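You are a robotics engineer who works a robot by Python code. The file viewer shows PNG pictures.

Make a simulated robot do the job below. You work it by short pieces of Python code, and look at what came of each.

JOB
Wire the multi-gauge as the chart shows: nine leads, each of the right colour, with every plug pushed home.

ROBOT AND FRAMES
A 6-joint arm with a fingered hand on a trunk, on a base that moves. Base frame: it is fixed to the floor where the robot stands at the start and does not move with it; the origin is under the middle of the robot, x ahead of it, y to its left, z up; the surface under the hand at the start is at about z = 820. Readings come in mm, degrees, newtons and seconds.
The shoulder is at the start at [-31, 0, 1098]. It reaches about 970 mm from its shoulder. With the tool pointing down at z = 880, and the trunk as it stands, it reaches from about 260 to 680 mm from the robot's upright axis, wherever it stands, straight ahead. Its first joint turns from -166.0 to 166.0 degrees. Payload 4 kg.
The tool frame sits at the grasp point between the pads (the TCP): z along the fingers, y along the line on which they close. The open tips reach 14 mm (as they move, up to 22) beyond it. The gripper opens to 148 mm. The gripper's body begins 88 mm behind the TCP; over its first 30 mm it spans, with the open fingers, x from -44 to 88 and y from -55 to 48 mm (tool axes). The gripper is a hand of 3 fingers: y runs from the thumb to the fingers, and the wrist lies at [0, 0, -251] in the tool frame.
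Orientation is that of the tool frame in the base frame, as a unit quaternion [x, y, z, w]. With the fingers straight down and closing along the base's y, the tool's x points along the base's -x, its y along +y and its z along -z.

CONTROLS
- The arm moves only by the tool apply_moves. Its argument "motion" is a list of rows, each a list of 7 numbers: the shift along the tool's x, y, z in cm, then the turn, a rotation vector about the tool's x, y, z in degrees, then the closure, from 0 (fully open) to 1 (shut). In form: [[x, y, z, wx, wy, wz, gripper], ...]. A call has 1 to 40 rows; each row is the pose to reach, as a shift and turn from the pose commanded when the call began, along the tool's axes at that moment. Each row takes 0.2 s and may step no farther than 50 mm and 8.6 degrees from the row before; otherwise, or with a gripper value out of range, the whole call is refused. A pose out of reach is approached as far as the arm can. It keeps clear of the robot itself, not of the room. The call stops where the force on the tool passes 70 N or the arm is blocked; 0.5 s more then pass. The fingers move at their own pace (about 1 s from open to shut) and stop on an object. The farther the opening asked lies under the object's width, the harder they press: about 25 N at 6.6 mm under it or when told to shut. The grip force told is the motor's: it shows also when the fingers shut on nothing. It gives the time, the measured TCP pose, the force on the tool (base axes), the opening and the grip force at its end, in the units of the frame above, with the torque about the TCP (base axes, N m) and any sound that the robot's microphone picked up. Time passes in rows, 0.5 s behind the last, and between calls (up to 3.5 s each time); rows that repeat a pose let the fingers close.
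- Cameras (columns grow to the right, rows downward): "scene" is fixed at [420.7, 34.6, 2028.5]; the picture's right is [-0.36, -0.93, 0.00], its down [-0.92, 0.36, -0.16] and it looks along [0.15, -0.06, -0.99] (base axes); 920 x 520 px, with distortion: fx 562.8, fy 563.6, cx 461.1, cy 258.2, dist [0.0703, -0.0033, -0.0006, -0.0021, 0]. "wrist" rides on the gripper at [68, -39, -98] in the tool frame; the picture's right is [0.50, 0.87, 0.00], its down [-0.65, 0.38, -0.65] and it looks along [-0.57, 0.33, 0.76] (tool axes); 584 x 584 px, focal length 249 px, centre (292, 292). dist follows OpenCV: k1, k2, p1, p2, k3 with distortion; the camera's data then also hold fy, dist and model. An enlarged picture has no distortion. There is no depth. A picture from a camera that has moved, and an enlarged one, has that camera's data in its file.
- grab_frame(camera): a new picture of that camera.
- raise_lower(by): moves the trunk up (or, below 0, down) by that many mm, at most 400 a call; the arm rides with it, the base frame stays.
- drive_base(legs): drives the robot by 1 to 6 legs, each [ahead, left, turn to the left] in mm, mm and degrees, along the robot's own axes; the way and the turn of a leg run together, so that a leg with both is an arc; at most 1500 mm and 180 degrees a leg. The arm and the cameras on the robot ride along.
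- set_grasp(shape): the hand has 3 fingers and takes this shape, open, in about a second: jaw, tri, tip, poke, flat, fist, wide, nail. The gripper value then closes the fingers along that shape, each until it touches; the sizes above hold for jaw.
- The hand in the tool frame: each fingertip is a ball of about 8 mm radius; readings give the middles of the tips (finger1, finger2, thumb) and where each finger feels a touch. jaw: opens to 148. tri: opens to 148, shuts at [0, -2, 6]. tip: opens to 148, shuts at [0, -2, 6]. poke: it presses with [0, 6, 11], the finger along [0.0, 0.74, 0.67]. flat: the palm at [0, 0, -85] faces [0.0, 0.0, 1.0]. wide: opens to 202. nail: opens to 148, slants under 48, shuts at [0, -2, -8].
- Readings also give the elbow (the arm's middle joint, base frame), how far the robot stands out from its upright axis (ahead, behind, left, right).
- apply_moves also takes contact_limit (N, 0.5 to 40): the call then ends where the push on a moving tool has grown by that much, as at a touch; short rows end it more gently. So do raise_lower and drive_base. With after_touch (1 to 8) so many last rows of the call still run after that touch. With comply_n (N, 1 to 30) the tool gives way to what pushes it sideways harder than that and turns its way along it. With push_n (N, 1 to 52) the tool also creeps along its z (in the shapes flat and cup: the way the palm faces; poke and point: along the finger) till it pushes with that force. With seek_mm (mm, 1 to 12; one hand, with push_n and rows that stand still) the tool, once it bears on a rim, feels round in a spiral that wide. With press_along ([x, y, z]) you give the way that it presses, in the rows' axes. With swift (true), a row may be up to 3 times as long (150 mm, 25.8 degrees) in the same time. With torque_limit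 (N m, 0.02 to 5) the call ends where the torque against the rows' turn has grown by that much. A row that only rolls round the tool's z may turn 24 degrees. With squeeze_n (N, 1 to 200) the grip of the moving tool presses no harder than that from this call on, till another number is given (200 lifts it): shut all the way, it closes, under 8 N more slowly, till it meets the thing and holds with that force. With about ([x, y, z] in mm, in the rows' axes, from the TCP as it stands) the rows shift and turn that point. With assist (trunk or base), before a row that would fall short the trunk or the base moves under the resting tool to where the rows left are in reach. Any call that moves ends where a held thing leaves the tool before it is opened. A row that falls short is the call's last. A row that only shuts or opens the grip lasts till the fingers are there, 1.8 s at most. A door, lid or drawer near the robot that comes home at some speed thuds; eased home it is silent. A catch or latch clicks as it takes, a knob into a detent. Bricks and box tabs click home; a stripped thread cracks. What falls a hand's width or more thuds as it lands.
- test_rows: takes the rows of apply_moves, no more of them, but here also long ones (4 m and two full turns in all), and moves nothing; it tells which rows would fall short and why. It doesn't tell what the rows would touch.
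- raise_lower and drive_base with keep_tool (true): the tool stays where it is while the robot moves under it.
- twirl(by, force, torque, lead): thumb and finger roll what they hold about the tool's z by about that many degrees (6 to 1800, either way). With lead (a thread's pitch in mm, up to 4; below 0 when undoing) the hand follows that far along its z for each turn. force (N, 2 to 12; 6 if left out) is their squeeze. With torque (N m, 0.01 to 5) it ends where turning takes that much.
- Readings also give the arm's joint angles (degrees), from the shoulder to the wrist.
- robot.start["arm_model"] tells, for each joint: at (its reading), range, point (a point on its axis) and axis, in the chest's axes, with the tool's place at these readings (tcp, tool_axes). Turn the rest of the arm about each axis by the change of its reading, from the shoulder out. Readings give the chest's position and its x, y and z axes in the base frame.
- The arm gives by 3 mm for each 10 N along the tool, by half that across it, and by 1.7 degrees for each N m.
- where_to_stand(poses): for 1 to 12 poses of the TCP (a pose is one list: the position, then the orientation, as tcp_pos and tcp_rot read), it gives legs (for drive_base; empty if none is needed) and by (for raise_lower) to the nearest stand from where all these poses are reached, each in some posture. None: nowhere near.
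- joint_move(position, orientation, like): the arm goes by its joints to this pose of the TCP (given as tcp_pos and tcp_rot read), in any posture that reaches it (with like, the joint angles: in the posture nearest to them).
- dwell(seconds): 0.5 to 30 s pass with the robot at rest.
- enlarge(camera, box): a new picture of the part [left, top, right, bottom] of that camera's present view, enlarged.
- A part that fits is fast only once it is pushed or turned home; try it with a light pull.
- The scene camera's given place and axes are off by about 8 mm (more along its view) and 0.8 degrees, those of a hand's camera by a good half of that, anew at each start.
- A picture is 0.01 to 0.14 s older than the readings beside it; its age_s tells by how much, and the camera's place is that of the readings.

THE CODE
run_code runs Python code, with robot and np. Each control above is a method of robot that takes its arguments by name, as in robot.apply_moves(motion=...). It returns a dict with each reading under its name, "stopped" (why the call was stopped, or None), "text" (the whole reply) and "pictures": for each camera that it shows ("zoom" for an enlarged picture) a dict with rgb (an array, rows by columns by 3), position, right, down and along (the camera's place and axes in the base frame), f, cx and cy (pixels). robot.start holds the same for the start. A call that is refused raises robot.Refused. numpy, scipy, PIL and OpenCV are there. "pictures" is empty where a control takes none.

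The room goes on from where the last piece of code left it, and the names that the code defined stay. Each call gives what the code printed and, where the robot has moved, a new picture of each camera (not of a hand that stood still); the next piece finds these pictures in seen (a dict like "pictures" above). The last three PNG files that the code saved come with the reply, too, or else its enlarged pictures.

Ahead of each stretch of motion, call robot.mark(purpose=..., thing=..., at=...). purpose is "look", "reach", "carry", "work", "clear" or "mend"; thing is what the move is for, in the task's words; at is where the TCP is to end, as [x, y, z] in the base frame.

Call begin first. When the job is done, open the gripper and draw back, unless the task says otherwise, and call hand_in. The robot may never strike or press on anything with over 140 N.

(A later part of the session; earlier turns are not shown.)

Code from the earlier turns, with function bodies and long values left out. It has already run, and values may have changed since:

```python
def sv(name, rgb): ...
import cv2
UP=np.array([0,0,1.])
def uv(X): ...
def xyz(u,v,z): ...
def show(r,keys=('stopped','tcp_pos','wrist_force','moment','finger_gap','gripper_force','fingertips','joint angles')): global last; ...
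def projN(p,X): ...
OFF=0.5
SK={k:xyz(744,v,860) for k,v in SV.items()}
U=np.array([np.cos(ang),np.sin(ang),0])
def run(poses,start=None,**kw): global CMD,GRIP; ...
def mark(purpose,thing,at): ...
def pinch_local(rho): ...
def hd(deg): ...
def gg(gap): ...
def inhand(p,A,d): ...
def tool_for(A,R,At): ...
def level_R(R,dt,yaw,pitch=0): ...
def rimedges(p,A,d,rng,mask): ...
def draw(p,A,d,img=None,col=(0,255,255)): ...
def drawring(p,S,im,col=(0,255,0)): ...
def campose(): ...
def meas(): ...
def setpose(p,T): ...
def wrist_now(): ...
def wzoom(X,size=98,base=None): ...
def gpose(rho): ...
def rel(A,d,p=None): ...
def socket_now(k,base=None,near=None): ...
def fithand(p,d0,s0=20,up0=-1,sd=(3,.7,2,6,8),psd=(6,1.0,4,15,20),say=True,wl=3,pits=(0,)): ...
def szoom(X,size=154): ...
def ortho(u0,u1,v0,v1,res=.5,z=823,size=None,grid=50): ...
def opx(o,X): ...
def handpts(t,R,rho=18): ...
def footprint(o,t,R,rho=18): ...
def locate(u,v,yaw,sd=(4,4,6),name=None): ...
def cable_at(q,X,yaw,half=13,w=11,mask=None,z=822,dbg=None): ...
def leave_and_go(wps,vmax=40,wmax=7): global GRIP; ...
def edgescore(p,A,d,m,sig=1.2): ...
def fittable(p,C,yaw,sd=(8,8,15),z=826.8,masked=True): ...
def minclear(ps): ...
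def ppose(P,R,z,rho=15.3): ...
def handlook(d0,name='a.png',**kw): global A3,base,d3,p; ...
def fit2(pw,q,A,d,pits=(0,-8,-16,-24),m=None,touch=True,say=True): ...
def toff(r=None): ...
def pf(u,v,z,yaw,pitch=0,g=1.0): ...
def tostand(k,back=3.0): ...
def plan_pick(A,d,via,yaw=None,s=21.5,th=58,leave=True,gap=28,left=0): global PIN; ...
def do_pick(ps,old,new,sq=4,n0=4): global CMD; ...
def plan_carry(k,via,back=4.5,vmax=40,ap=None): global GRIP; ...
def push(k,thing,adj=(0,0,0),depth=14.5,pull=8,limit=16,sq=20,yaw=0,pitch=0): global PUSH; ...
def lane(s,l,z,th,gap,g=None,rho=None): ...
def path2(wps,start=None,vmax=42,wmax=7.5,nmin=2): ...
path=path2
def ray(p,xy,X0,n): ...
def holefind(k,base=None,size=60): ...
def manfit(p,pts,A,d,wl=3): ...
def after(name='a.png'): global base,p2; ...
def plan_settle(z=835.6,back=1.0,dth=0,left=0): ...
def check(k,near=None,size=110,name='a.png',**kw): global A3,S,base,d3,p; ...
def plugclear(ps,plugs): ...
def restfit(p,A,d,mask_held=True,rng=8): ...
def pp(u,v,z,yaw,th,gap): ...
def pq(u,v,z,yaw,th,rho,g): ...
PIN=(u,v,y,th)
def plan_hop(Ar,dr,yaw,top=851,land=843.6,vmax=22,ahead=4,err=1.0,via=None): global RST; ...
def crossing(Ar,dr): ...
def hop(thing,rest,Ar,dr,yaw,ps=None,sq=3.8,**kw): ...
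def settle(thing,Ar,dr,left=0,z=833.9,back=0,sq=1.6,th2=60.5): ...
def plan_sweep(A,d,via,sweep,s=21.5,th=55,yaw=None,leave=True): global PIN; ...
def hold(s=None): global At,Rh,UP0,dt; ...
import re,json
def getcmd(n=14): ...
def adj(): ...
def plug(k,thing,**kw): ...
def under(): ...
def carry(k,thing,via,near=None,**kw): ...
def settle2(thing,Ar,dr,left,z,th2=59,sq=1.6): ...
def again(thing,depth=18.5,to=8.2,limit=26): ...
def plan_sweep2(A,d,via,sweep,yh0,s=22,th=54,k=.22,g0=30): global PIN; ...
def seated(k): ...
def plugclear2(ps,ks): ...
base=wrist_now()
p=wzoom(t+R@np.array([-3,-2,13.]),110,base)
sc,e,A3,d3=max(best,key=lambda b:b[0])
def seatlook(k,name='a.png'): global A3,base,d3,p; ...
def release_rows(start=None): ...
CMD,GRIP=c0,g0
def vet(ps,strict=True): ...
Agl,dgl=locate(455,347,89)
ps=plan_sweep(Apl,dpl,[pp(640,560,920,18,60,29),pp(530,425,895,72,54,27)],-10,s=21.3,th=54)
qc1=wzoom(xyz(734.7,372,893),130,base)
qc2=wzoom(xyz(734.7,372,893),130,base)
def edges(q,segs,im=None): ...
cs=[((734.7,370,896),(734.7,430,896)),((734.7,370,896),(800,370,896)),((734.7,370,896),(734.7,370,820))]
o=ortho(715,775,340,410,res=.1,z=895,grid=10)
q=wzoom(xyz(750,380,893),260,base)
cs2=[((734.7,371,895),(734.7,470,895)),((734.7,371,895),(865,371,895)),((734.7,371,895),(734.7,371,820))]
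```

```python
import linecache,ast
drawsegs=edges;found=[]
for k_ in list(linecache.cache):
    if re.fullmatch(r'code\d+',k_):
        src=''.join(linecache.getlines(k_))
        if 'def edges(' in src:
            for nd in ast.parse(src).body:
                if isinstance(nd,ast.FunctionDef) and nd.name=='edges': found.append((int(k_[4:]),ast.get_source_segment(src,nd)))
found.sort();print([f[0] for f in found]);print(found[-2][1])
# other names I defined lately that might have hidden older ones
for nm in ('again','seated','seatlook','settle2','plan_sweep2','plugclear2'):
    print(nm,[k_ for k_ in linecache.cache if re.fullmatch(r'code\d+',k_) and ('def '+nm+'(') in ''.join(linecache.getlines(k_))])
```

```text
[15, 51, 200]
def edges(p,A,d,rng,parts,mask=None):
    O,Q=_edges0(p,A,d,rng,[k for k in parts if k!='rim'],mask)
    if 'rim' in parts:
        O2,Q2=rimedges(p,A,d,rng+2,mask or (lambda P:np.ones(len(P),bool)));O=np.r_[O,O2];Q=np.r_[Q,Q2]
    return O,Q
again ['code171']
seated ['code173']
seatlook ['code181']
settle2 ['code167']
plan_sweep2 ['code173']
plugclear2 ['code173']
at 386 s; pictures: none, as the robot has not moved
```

```python
exec(found[-2][1],globals())
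Agl,dgl=locate(455,347,89,name='b.png')
assert np.linalg.norm(uv(Agl)[:2]-[455.2,360.6])<2.5
ps=plan_sweep(Agl,dgl,[pp(650,385,912,15,60,29),pp(500,345,895,70,50,27)],-22,s=21.3,th=49);vet(ps)
print(plugclear2(ps[4:],['SLOT','FLAT','1']))
if plugclear2(ps[4:],['SLOT','FLAT','1'])>5:
    r=do_pick(ps,'purple lead plug','green lead plug');handlook(hd(84),s0=21,up0=1)
```

```text
plug front [454.86 360.39 826.8 ] yaw 89.9 sc 3.39 e 0.7
rows 27 max dq 12.9 err 0.0 q range [-27.  23.   0. 104. -99. -60.  48.] [  5.  51.   0. 133.  39. -39.  83.] clear 1.0
30.2
stopped: None | tcp_pos: [745.0, 301.6, 884.0] | wrist_force: [-0.1, 0.4, 0.2] | moment: [0.01, 0.0, 0.01] | finger_gap: 31.4 | gripper_force: 0.0 | fingertips: [[20.4, 13.1, 5.5], [-20.1, 12.6, 5.8], [0.1, -23.7, 6.2]] | joint angles: [-26.8, 47.0, 0.0, 107.9, 39.3, -60.0, 47.4] | uv [697.38 399.55 884.  ]
    ["joints allow a turn about the tool's z of: [120.0, -220.0]"]
stopped: None | tcp_pos: [518.4, 270.6, 837.8] | wrist_force: [0.2, 0.7, 2.9] | moment: [0.02, 0.01, 0.0] | finger_gap: 22.3 | gripper_force: 3.6 | fingertips: [[13.1, 8.1, 4.2], [-12.9, 9.5, 4.2], [-0.4, -15.6, 4.2]] | joint angles: [4.3, 36.2, 0.0, 124.9, -92.1, -49.4, 75.9] | uv [477.06 338.2  837.8 ]
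    ['touch: [-, [-10.5, 2.9, 5.6], [-5.1, -14.1, 9.3]]', "joints allow a turn about the tool's z of: [90.0, -240.0]"]
(array([ 3.1, 11.8]), np.float64(14.0))
meas [477.96 339.   837.07] cmd [477.19 339.41 836.69]
fit sc [2.39] e 0.5 pin [485.9  364.41 826.72] yaw,pitch [73.46  0.13] s,left,up [19.47 -0.22  0.52]
f1 s 3.6 left 2.3 up 19.2 | f2 s 14.9 left -13.9 up 2.3 | th s 21.7 left 13.3 up 2.0 |
at 392 s; pictures: scene, wrist, b.png, a.png
```

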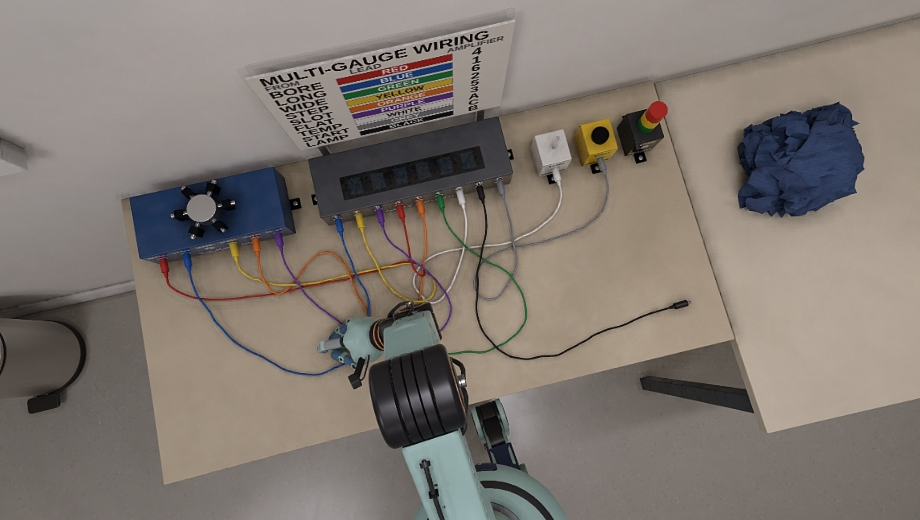

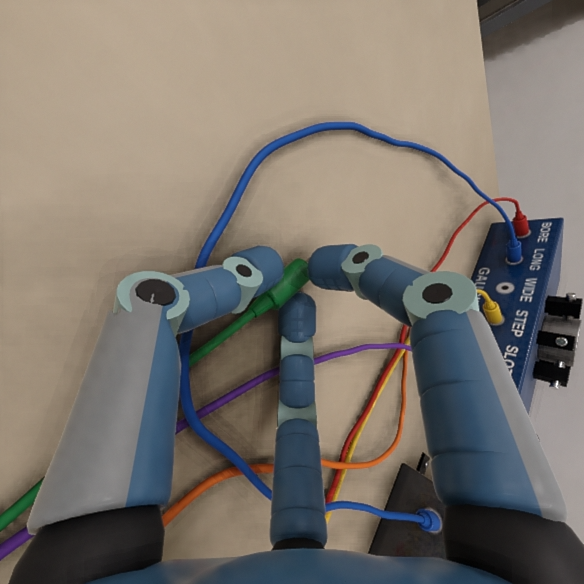

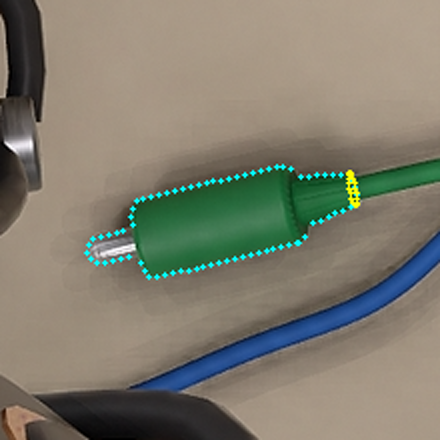

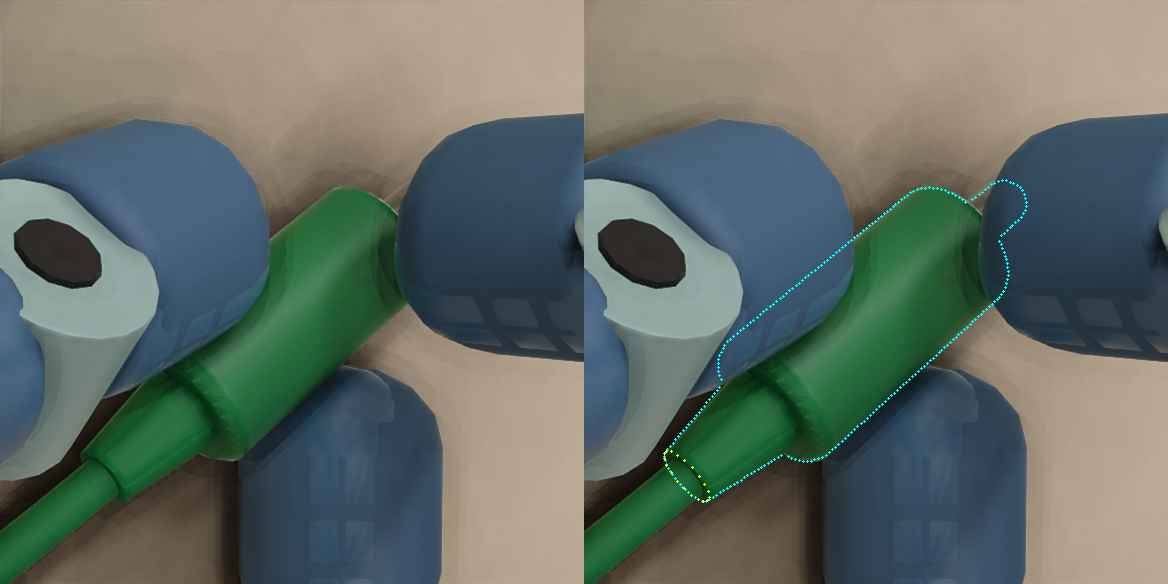

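```python
u0,v0,y0,th=PIN
ps=path([pq(u0+5,v0+11,827.5,76,49.5,15,GRIP),pq(505,378,827.7,58,51,15,GRIP),pq(538,408,827.3,44,52,15,GRIP)],start=CMD,vmax=20,wmax=7);vet(ps)
mark('carry','green lead plug, toward the jig corner',ps[-1][0]);r=run(ps,start=CMD,squeeze_n=3.4);print(toff());PIN=(538,408,44,52)
handlook(hd(40),s0=19,up0=1)
```

```text
rows 8 max dq 11.3 err 0.0 q range [-15.  35.   0. 127. -87. -49.  61.] [  4.  37.   0. 134. -22. -48.  74.] clear 178.0
stopped: None | tcp_pos: [588.5, 330.8, 837.8] | wrist_force: [-1.5, 0.0, 0.6] | moment: [0.0, -0.01, 0.01] | finger_gap: 19.4 | gripper_force: 2.6 | fingertips: [[12.4, 6.5, 3.4], [-12.2, 7.9, 5.5], [0.4, -14.8, 4.8]] | joint angles: [-15.2, 36.6, 0.0, 131.6, -22.1, -48.1, 61.1] | uv [538.37 407.33 837.8 ]
    ['touch: [-, [-9.3, 1.2, 5.7], [-4.5, -10.8, 6.1]]', "joints allow a turn about the tool's z of: [110.0, -230.0]"]
(array([1.1, 6. ]), np.float64(13.0))
meas [538.84 407.81 837.42] cmd [538.15 407.68 836.9 ]
fit sc [2.36] e 0.48 pin [559.17 425.4  827.  ] yaw,pitch [40.09 -0.25] s,left,up [18.15  0.08  0.99]
f1 s 5.9 left 0.7 up 19.3 | f2 s 16.0 left -13.0 up 1.3 | th s 18.6 left 12.8 up 2.2 |
at 394 s; pictures: scene, wrist, a.png
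```

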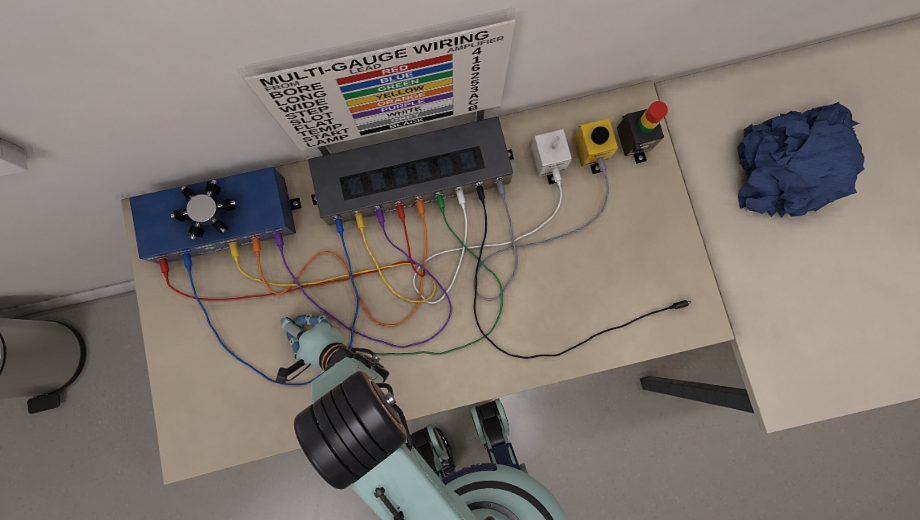

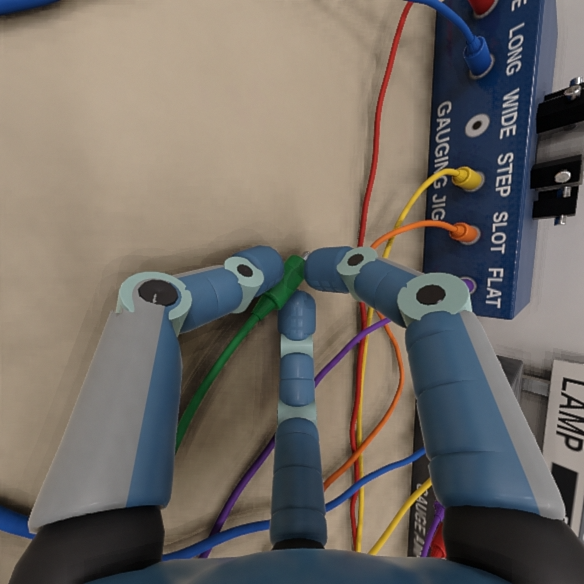

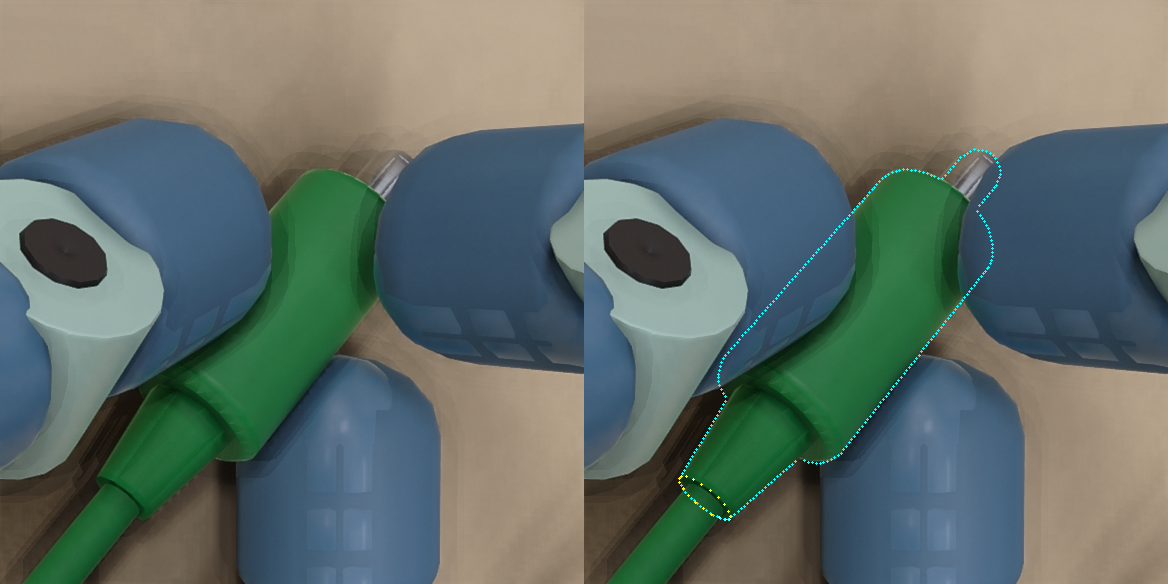

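```python
u,v,_=uv(A3-22*d3)-[.5,.1,0];y=41.5;th=54;PIN=(u,v,y,th);u0,v0=538,408
ps=[pq(u0,v0,827.5,44,52,16.5,gg(20)),pp((u+u0)/2,(v+v0)/2,828.4,43,53,22),pp(u,v,828.2,y,th,22),pq(u,v,827.6,y,th,17,gg(18)),pq(u,v,827.0,y,th,15.5,gg(13)),pq(u,v,826.7,y,th,15,gg(11.5))]
mark('mend','green lead plug, pinch it further back',ps[-1][0]);r=run(ps,start=CMD,squeeze_n=3.6);print(toff());handlook(hd(40),s0=22,up0=1)
```

```text
stopped: None | tcp_pos: [584.5, 327.9, 838.7] | wrist_force: [-1.5, -0.2, 3.6] | moment: [0.04, 0.02, 0.02] | finger_gap: 16.2 | gripper_force: 3.9 | fingertips: [[10.8, 5.9, 4.6], [-12.2, 7.9, 5.5], [0.4, -14.8, 4.8]] | joint angles: [-16.0, 37.5, 0.0, 133.5, -18.0, -52.5, 59.9] | uv [534.8  403.91 838.7 ]
    ['touch: [-, [-9.6, 2.5, 5.0], [-3.9, -11.8, 10.3]]', "joints allow a turn about the tool's z of: [110.0, -230.0]"]
(array([-0.3,  9.6]), np.float64(13.0))
meas [534.8  404.67 836.72] cmd [534.23 404.27 836.29]
fit sc [2.26] e 0.54 pin [556.88 428.2  826.22] yaw,pitch [46.53 -0.01] s,left,up [23.12 -0.31  0.83]
f1 s 11.5 left -1.1 up 17.7 | f2 s 23.0 left -12.8 up 1.4 | th s 21.6 left 13.1 up 2.4 |
at 396 s; pictures: scene, wrist, a.png
```

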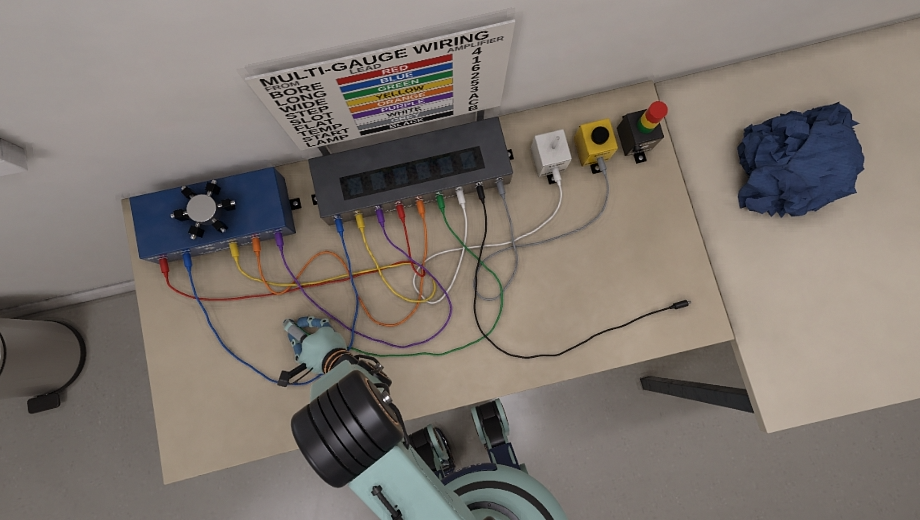

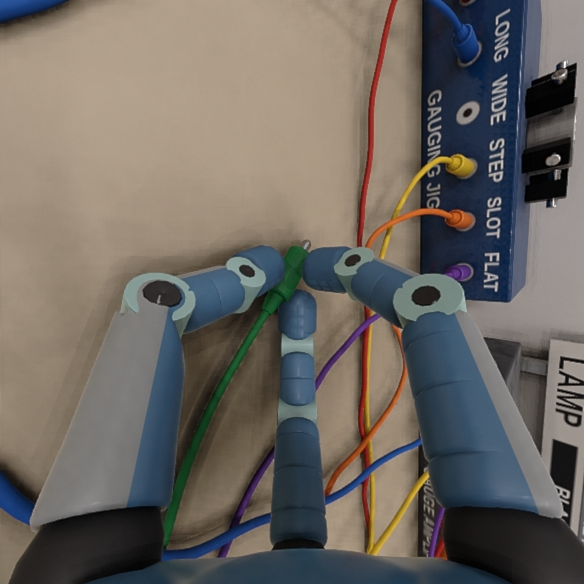

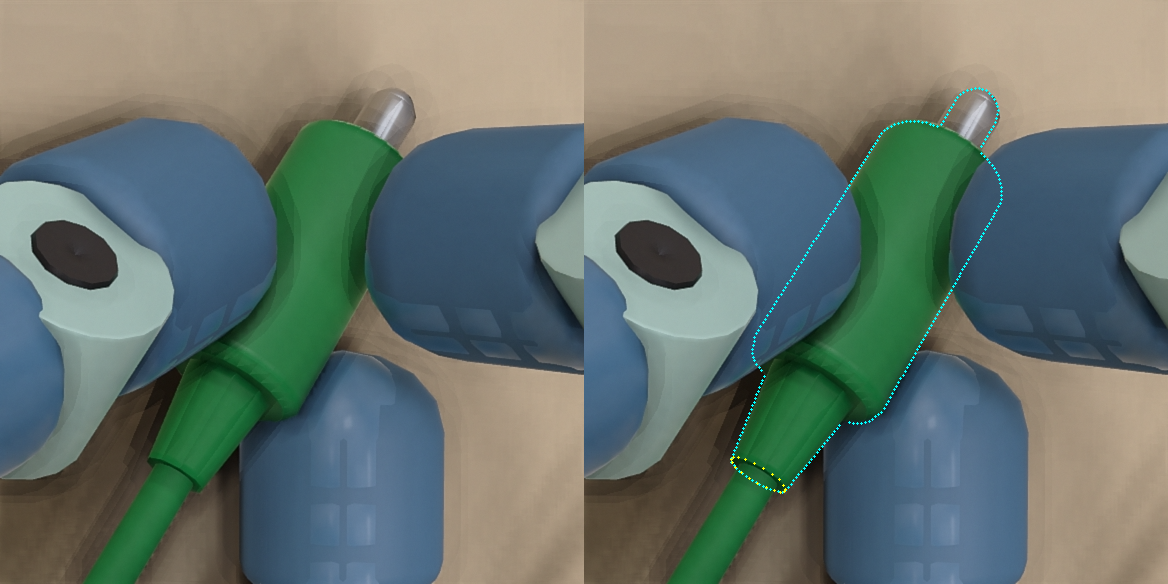

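```python
CR=np.array([735.4,370.9]);y=43;g=GRIP
w=[pq(542,403,841,41.5,54,15,g),pq(612,388,886,41,54,15,g),pq(692,371,913,42,54,15,g),pq(CR[0]-2,CR[1]-1,911,y,54,15,g)]
ps=path(w,start=CMD,vmax=32,wmax=5)+[pq(*CR,906.8,y,54,15,g),pq(*CR,904.6,y,54,15,g)];vet(ps,False)
print([minclear([q]) for q in ps],plugclear2(ps,['FLAT','SLOT','1']))
print(np.round([uv(t+R@pinch_local(15)) for t,R,_ in ps]))
```

```text
rows 11 max dq 7.7 err 0.0 q range [-15.  30.   0. 100. -63. -51.  61.] [ -3.  38.   0. 133. -19. -30. 100.] clear 1.4
[174.8, 152.5, 126.8, 100.1, 74.5, 48.3, 22.4, 9.1, 7.5, 3.3, 1.4] 32.5
[[541. 403. 840.]
 [564. 398. 860.]
 [589. 393. 875.]
 [616. 387. 888.]
 [643. 380. 900.]
 [671. 374. 910.]
 [701. 370. 913.]
 [723. 370. 912.]
 [733. 370. 911.]
 [735. 371. 907.]
 [735. 371. 905.]]
at 396 s; pictures: none, as the robot has not moved
```

```python
mark('carry','green lead plug, rest it on the jig corner for a deeper grip',ps[-1][0]);r=run(ps,start=CMD,squeeze_n=3.3);print(toff());RST=(CR[0],CR[1],43,54)
handlook(hd(42),name='b.png',s0=21,up0=1,pits=(0,6),sd=(3,.7,2,7,6))
cj=[((734.8,370.3,895.6),(734.8,420,895.6)),((734.8,370.3,895.6),(785,370.3,895.6)),((734.8,370.3,895.6),(734.8,370.3,845))]
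sv('b.png',np.hstack([p['rgb'],drawsegs(p,cj,draw(p,A3,d3))]))
t,R=p['tool'];print([np.round(uv(t+R@np.array(T)),1) for T in last['fingertips']])
```

```text
stopped: None | tcp_pos: [779.0, 266.2, 915.1] | wrist_force: [0.5, -0.1, 0.2] | moment: [-0.01, 0.01, 0.02] | finger_gap: 15.0 | gripper_force: 3.9 | fingertips: [[9.0, 4.7, 2.7], [-12.2, 7.9, 5.5], [0.7, -14.7, 6.4]] | joint angles: [-3.3, 37.8, 0.0, 99.5, -62.6, -30.2, 99.9] | uv [735.86 369.07 915.1 ]
    ['touch: [-, [-9.8, 1.2, 6.0], [-4.0, -9.8, 6.4]]', "joints allow a turn about the tool's z of: [70.0, -270.0]"]
(array([2.1, 3.2]), np.float64(13.0))
meas [736.29 369.87 914.14] cmd [735.3  370.35 914.19]
fit sc [2.45 2.45] e 0.88 pin [759.07 393.75 905.93] yaw,pitch [46.05  5.34] s,left,up [23.22 -0.28  0.39]
f1 s 13.6 left -0.4 up 17.1 | f2 s 23.2 left -12.8 up 2.2 | th s 21.2 left 13.2 up 2.4 | 
[array([742.1, 375.6, 920.8]), array([745.3, 361.1, 905.1]), array([728. , 380.5, 905.4])]
at 398 s; pictures: scene, wrist, b.png
```

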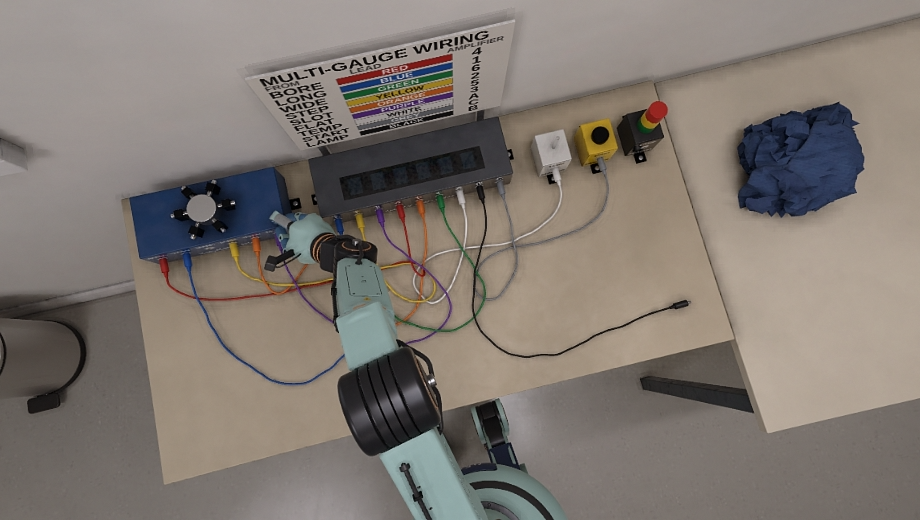

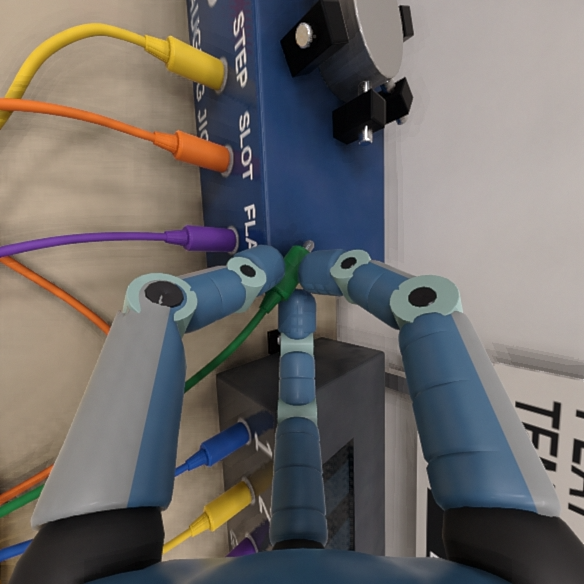

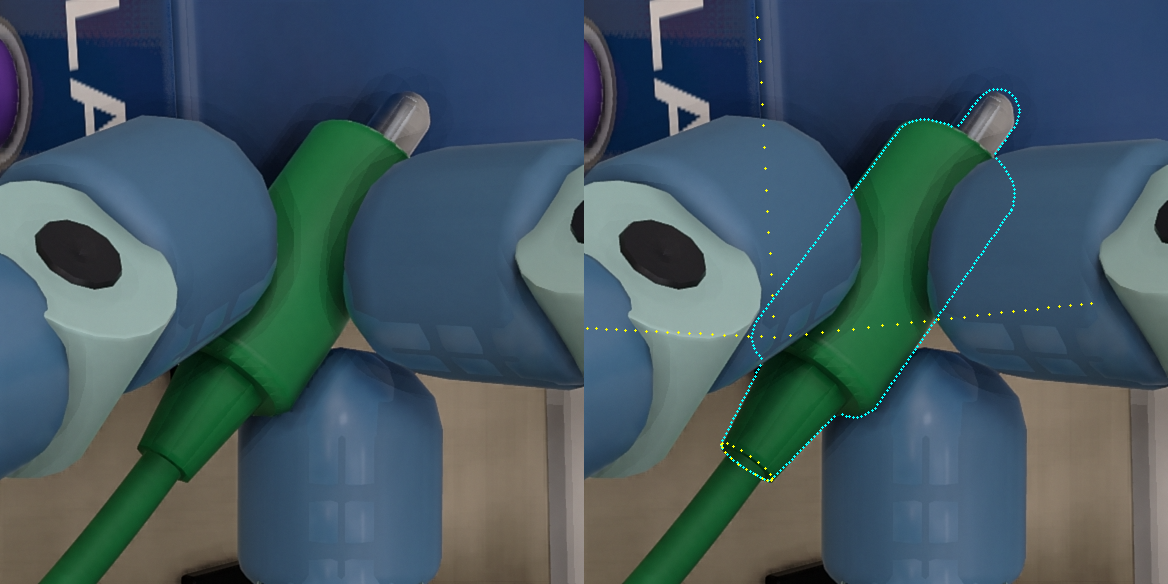

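```python
def settle_corner(thing,du,dv,z,segs,th2=59,sq=1.6):
    u,v,yaw,th=RST;z0=uv(CMD[0]+CMD[1]@pinch_local(15))[2]
    ps=[pq(u+du*a,v+dv*a,z0+(z-z0)*f,yaw,th+(th2-th)*max(0,2*f-1),15,GRIP) for a,f in ((.8,.1),(1,.42),(1,.75),(1,1))]
    mark('work',thing+', slide the fingers lower on it',ps[-1][0])
    r=run(ps,start=CMD,squeeze_n=sq);print(toff())
    handlook(d3*[1,1,0]/np.hypot(*d3[:2]),s0=21.5,up0=6,sd=(3,.7,2.5,6,6),pits=(0,6,12))
    sv('a.png',np.hstack([p['rgb'],drawsegs(p,segs,draw(p,A3,d3))]))
    t,R=p['tool'];print([np.round(uv(t+R@np.array(T)),1) for T in last['fingertips']],'under',under())
settle_corner('green lead plug',-1.4,.4,897.8,cj)
```

```text
stopped: None | tcp_pos: [776.5, 268.1, 908.2] | wrist_force: [1.1, -0.1, 2.4] | moment: [-0.03, -0.03, -0.02] | finger_gap: 16.0 | gripper_force: 1.9 | fingertips: [[11.6, 6.9, 5.4], [-12.2, 7.9, 5.5], [0.5, -13.6, 5.5]] | joint angles: [-3.0, 39.4, 0.0, 102.3, -51.7, -36.6, 88.5] | uv [733.12 370.62 908.2 ]
    ['touch: [[7.0, 4.3, 8.9], [-8.1, 2.9, 4.9], [-1.7, -7.9, 4.7]]', "joints allow a turn about the tool's z of: [80.0, -260.0]"]
(array([-3.1, -2.3]), np.float64(12.5))
meas [733.28 371.57 907.56] cmd [733.29 370.18 907.31]
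fit sc [2.46 2.45 2.44] e 0.59 pin [756.75 394.7  904.23] yaw,pitch [43.4   0.48] s,left,up [22.37  0.31  7.62]
f1 s 11.5 left -1.3 up 12.3 | f2 s 22.0 left -13.3 up -5.3 | th s 21.6 left 11.6 up -4.3 | 
[array([742.1, 379.1, 916.3]), array([742.8, 363.2, 898.6]), array([726. , 381.6, 899.7])] under 4.8151111816846415
at 400 s; pictures: scene, wrist, a.png
```

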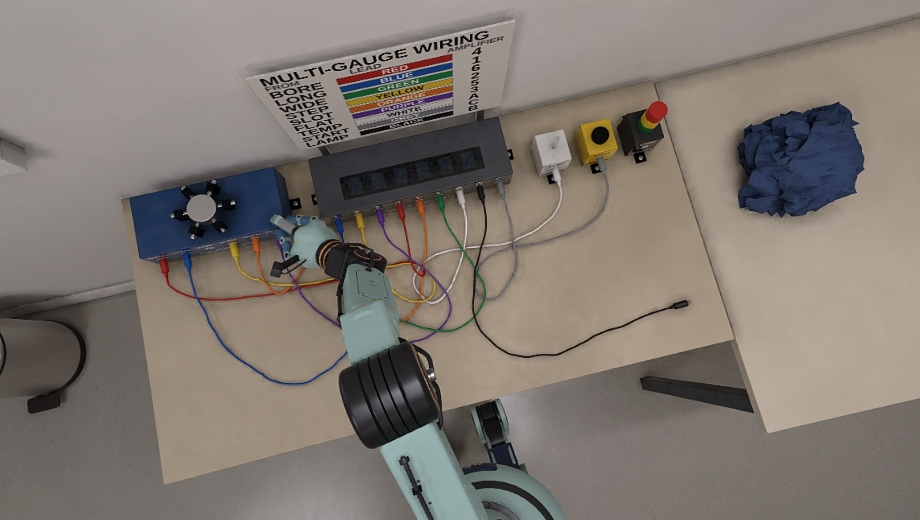

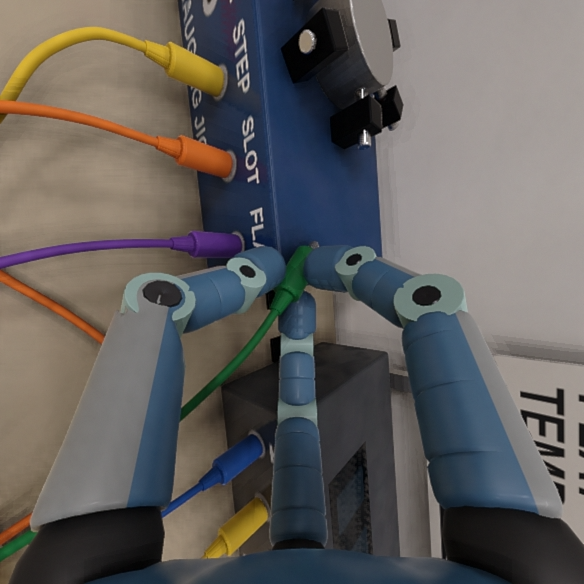

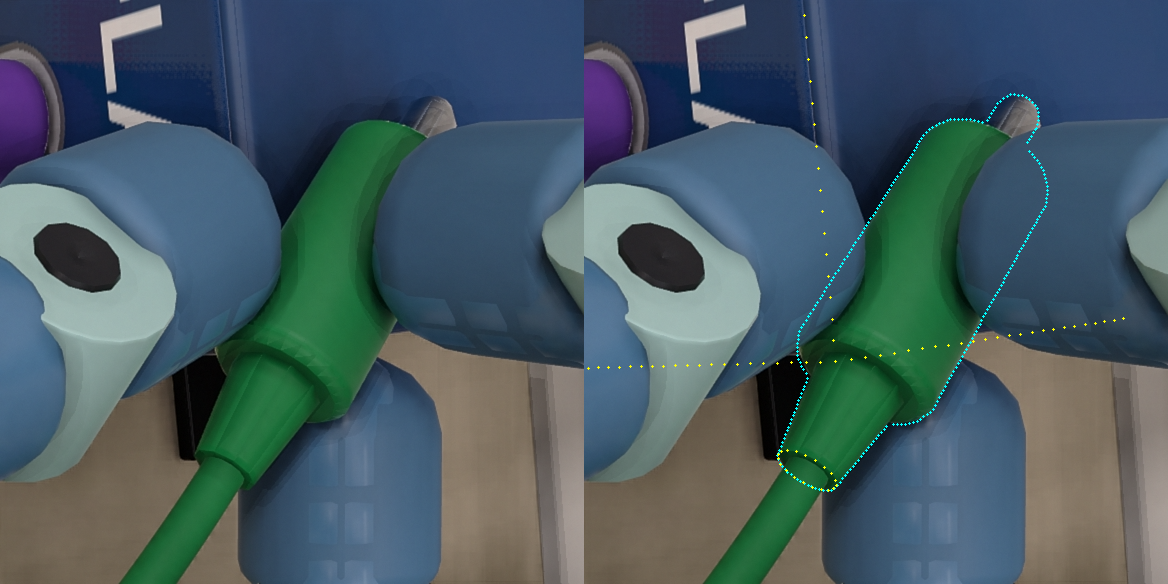

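```python
via=[(728,396,928,36),(692,470,925,14),(697,538,892,0)]
g0=GRIP;ps=plan_carry('WIDE',via,back=5);vet(ps,False);GRIP=g0
mc=[minclear([q]) for q in ps];pc=plugclear2(ps,['FLAT','SLOT','STEP','LONG']);print(mc,pc)
if min(mc[3:])>5 and pc>5: carry('WIDE','green lead plug to the WIDE socket',via,near=None,back=5)
```

```text
s 22.0 under 4.8 rt 70
rows 12 max dq 18.2 err 0.0 q range [-40.  37.   0.  87. -53. -57.  32.] [ -3.  57.   0. 117.  59. -37.  89.] clear -2.8
[-2.8, -1.8, 11.4, 17.2, 25.7, 37.6, 49.1, 56.0, 55.2, 44.4, 29.6, 20.2] 11.1
s 22.0 under 4.8 rt 70
rows 12 max dq 18.2 err 0.0 q range [-40.  37.   0.  87. -53. -57.  32.] [ -3.  57.   0. 117.  59. -37.  89.] clear -2.8
stopped: None | tcp_pos: [761.4, 437.8, 865.0] | wrist_force: [0.4, -0.2, 0.2] | moment: [0.01, 0.0, -0.04] | finger_gap: 14.8 | gripper_force: 13.9 | fingertips: [[7.9, 4.3, 1.8], [-10.9, 7.5, 5.2], [-0.2, -12.9, 4.9]] | joint angles: [-38.1, 56.8, 0.0, 86.5, 57.2, -55.4, 32.3] | uv [695.22 536.72 865.  ]
    ['touch: [[4.5, 3.1, 6.2], [-6.7, 3.4, 4.4], [-1.8, -8.6, 4.0]]', "joints allow a turn about the tool's z of: [140.0, -200.0]"]
(array([-4.6, -2.6]), np.float64(11.5))
meas [696.13 537.29 863.87] cmd [695.1  538.17 864.34]
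sc [2.18 2.17 2.17 2.17 2.17 2.17 2.15 2.01 1.82 1.81 1.53 1.52] e 0.58 yaw,pitch 1.4 3.2
f1 s 19.0 left -0.1 up 12.0 | f2 s 21.9 left -11.7 up -3.3 | th s 21.9 left 11.4 up -3.2 | 
hole WIDE [734.24 538.64 859.78] shift [-0.   -0.08  0.02] area mm2 23.8
pin - socket [-3.97 -0.6   1.58]
at 403 s; pictures: scene, wrist, c.png
```

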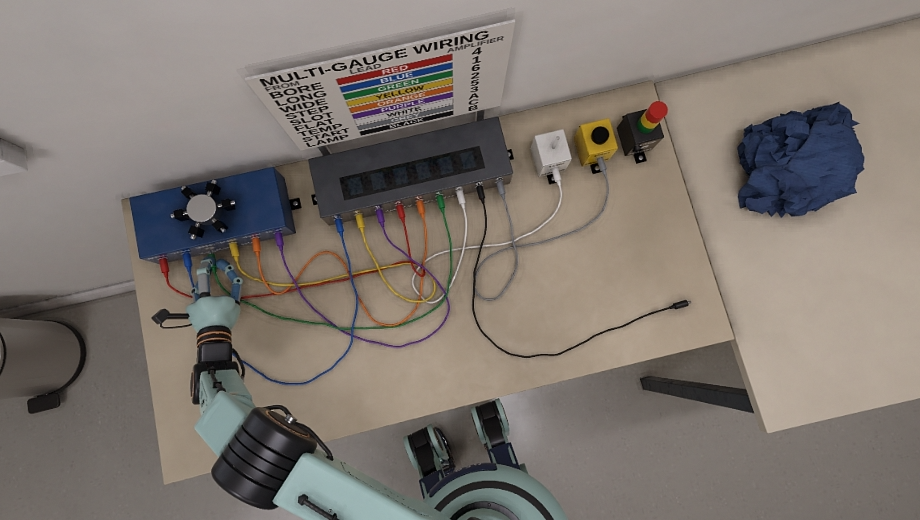

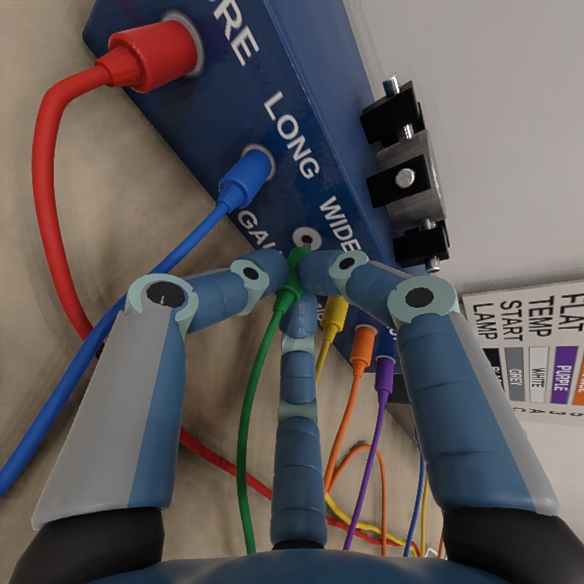

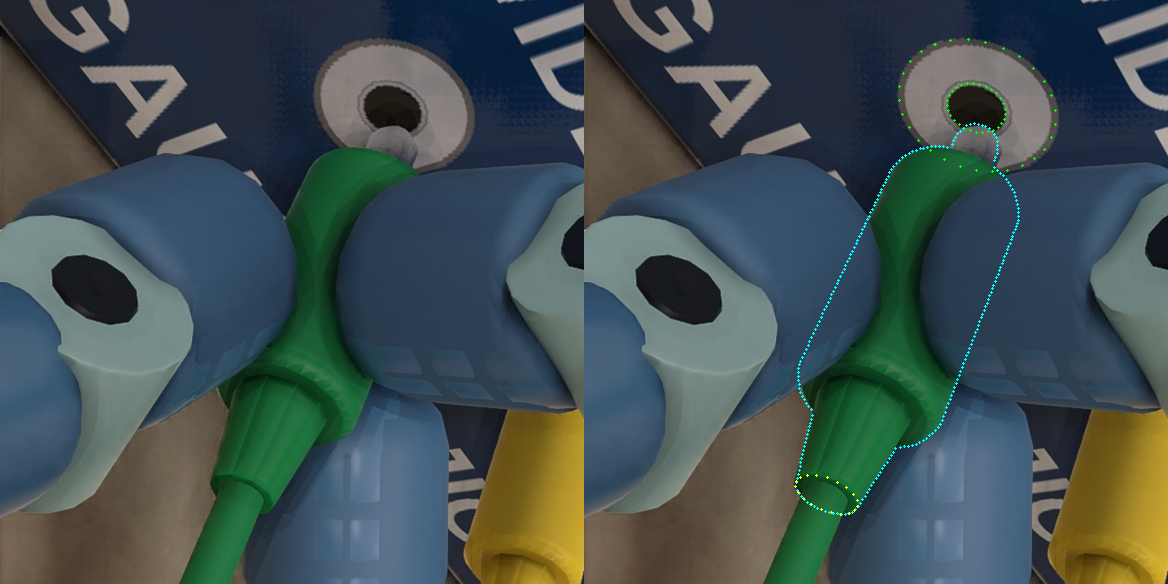

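```python
r=plug('WIDE','green lead plug into the WIDE socket',depth=17.5,pull=9.8,limit=25,yaw=1.0)
```

```text
stopped: None | tcp_pos: [776.6, 437.5, 865.3] | wrist_force: [3.1, 0.0, 1.3] | moment: [0.0, -0.03, -0.01] | finger_gap: 14.8 | gripper_force: 19.7 | fingertips: [[8.5, 4.0, 3.1], [-8.6, 8.9, 4.8], [0.6, -11.7, 4.8]] | joint angles: [-37.1, 56.4, 0.0, 83.6, 60.6, -50.8, 28.2] | uv [710.32 538.48 865.3 ]
    ['mean force: [2.39, -0.33, 1.64]', 'touch: [[4.8, 2.5, 6.6], [-6.1, 4.9, 4.3], [-1.0, -7.8, 3.9]]', "joints allow a turn about the tool's z of: [140.0, -200.0]", 'heard: snap']
force uvz [3.07 0.42 1.3 ] (array([-1.5, -2.3]), np.float64(11.3))
pin - socket [10.98  0.37 -0.95] e 0.47 meas-cmd [ 3.86 -0.09 -0.47]
SNAP
at 406 s; pictures: scene, wrist, a.png, map.png
```

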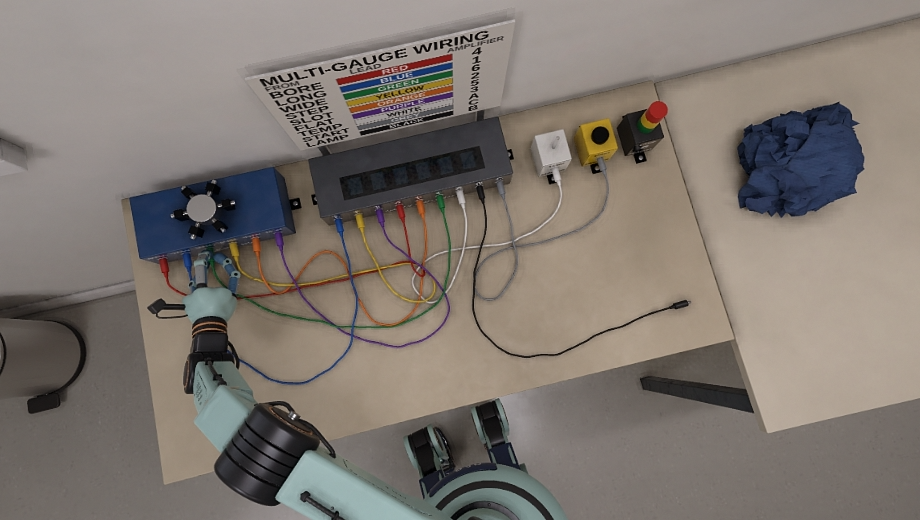

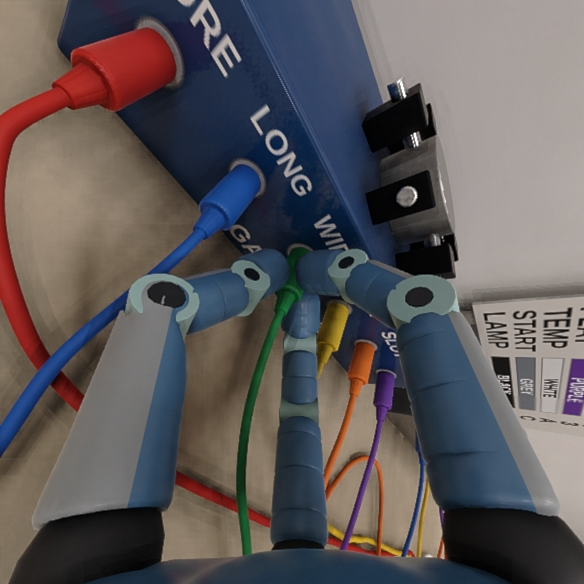

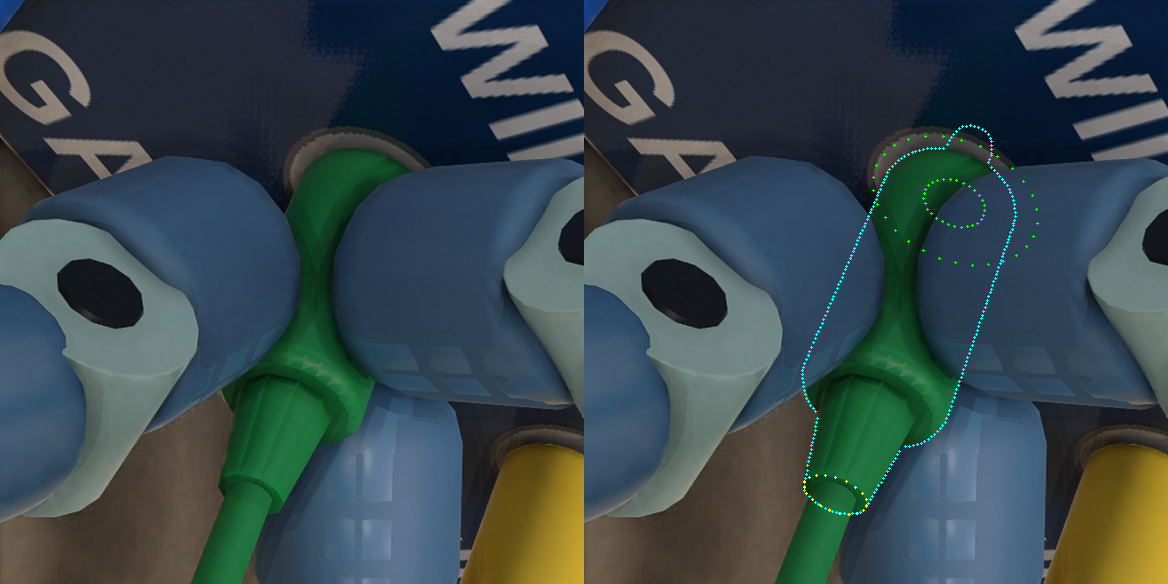

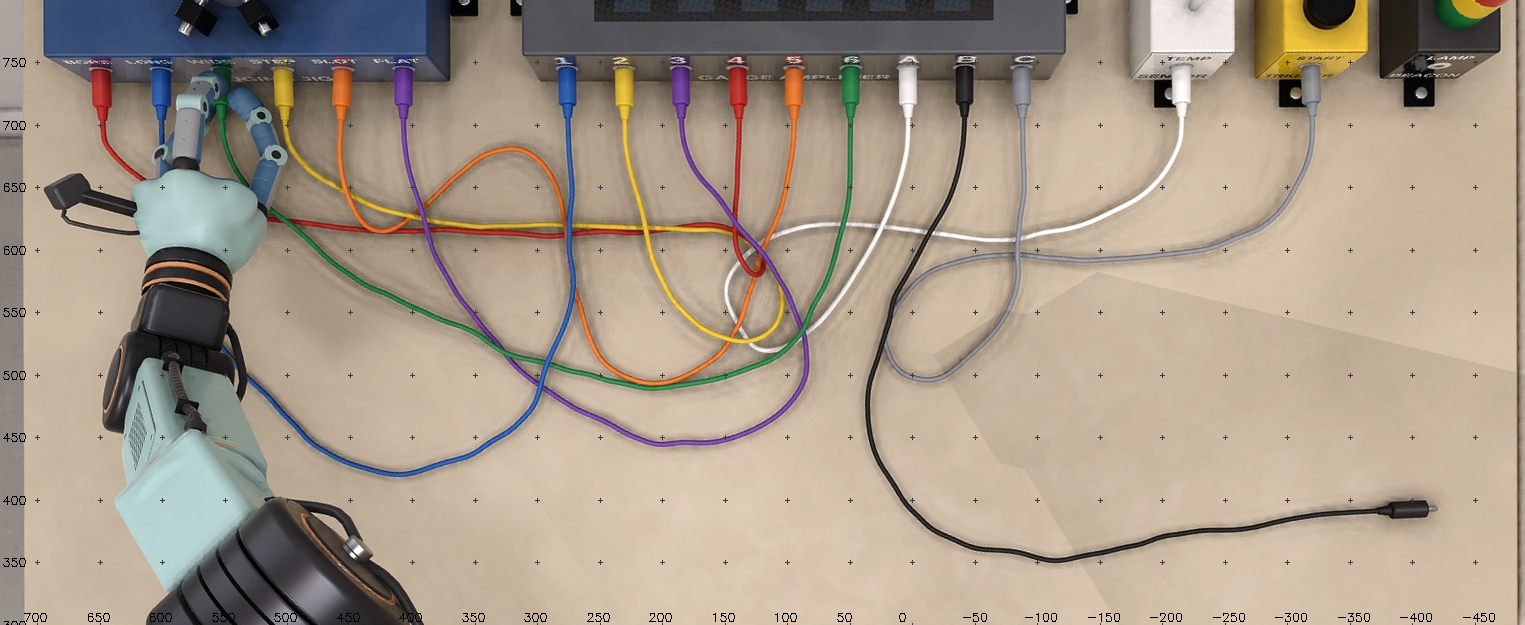

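```python
Akr,dkr=locate(393,-395,-89,name='a.png')
o=ortho(715,815,-260,-150,res=.15,z=895.6,grid=10);sv('map.png',o['im'])
o=ortho(690,790,-460,-290,res=.15,z=859.8,grid=10);sv('b.png',o['im'])
print({k:np.round(uv(SK[k]),1) for k in ('TEMP','START','LAMP','C')})
ps=plan_pick(Akr,dkr,[pp(655,480,925,-4,60,29),pp(650,120,945,-25,56,29),pp(530,-240,925,-64,54,27),pp(412,-358,872,-86,54,27)],s=21.5,th=54,gap=27);vet(ps,False)
print(plugclear2(ps[4:],['LONG','STEP','SLOT','FLAT','1']))
```

```text
plug front [ 393.6 -408.5  826.8] yaw -86.9 sc 1.9 e 0.59
{'TEMP': array([ 736.3, -205.1,  859.8]), 'START': array([ 736.6, -304.9,  859.8]), 'LAMP': array([ 735.3, -405. ,  863.6]), 'C': array([736.1, -81.2, 859.8])}
rows 37 max dq 6.6 err 0.0 q range [-39.  20.   0.  84.  43. -52.  24.] [ 53.  56.   0. 129.  69. -34.  56.] clear 2.8
35.5
at 406 s; pictures: a.png, map.png, b.png
```

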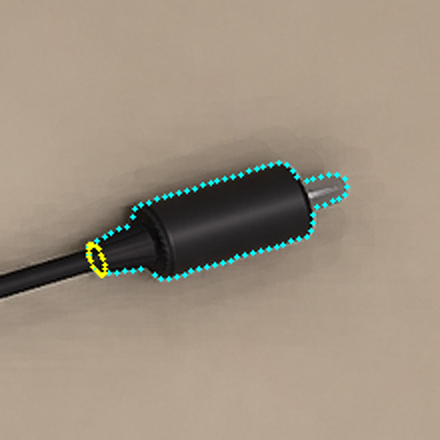

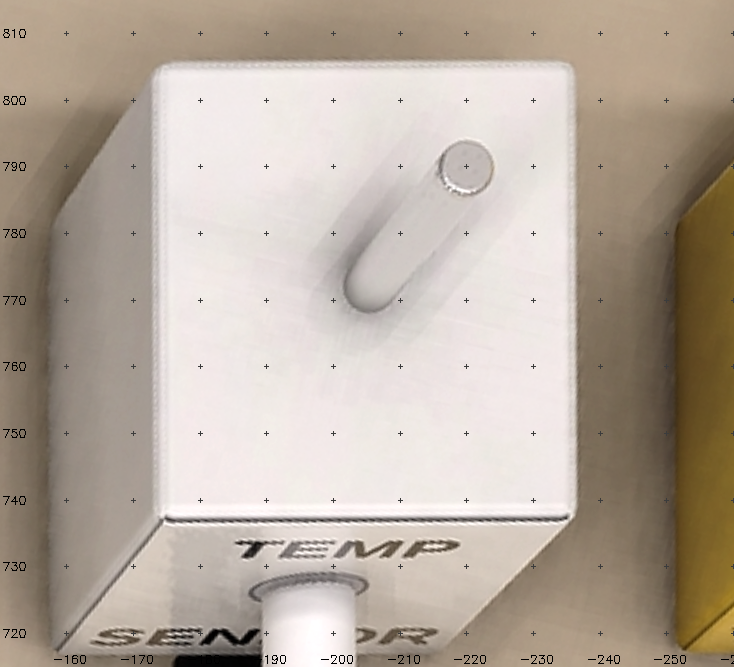

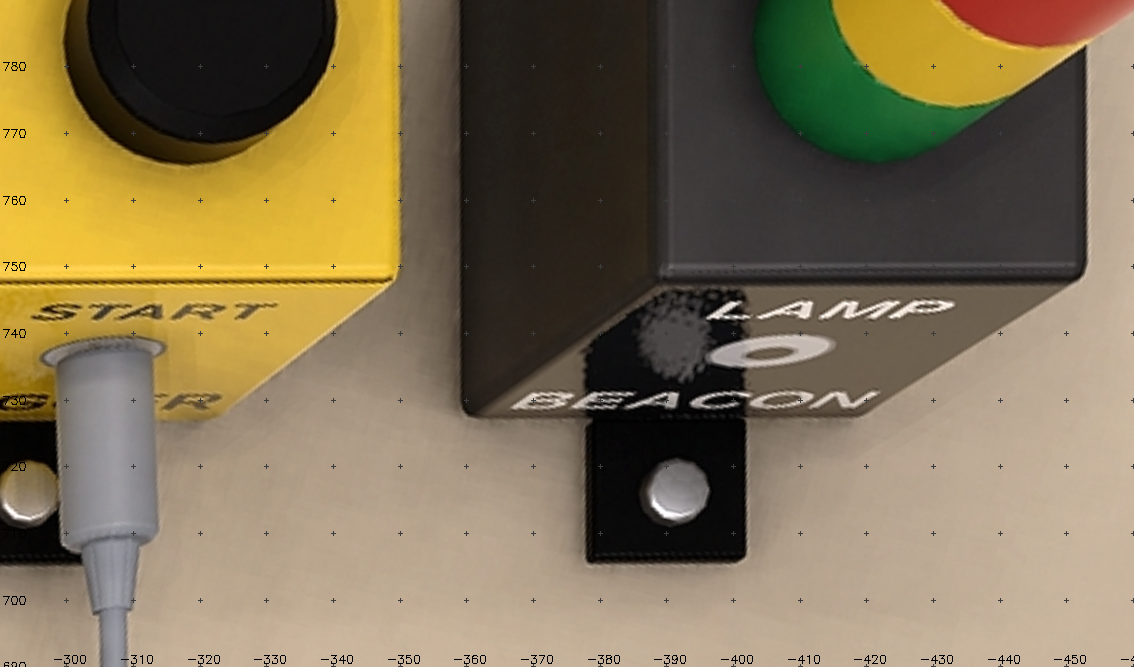

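```python
SK['LAMP']=xyz(736.9,-404.9,859.8)
r=do_pick(ps,'green lead plug','black lead plug');handlook(hd(-87),s0=21,up0=1)
```

```text
stopped: None | tcp_pos: [760.3, 440.2, 886.5] | wrist_force: [0.4, 0.7, 0.0] | moment: [0.0, -0.01, 0.02] | finger_gap: 29.5 | gripper_force: 0.1 | fingertips: [[20.0, 11.1, 5.6], [-20.5, 11.6, 6.0], [0.2, -23.8, 6.0]] | joint angles: [-38.5, 52.8, 0.0, 87.4, 61.9, -51.5, 27.9] | uv [693.81 538.95 886.5 ]
    ["joints allow a turn about the tool's z of: [140.0, -200.0]"]
stopped: None | tcp_pos: [335.6, -435.8, 838.2] | wrist_force: [0.6, 1.4, 3.3] | moment: [0.02, -0.03, 0.01] | finger_gap: 15.5 | gripper_force: 3.4 | fingertips: [[11.9, 5.4, 4.1], [-12.1, 8.0, 5.5], [0.0, -15.5, 6.1]] | joint angles: [52.6, 44.4, 0.0, 116.4, 45.2, -39.3, 56.9] | uv [ 391.44 -386.43  838.2 ]
    ['touch: [-, [-9.9, 2.0, 6.5], [-4.4, -13.2, 9.7]]', "joints allow a turn about the tool's z of: [110.0, -230.0]"]
(array([ 2.7, 10.1]), np.float64(13.2))
meas [ 392.55 -386.44  837.3 ] cmd [ 392.1  -386.6   836.49]
fit sc [1.63] e 0.66 pin [ 394.77 -416.72  826.48] yaw,pitch [-85.72   0.18] s,left,up [20.82 -0.49  1.01]
f1 s 9.5 left 0.8 up 19.0 | f2 s 20.1 left -12.6 up 2.0 | th s 20.0 left 13.8 up 1.6 |
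at 414 s; pictures: scene, wrist, a.png
```

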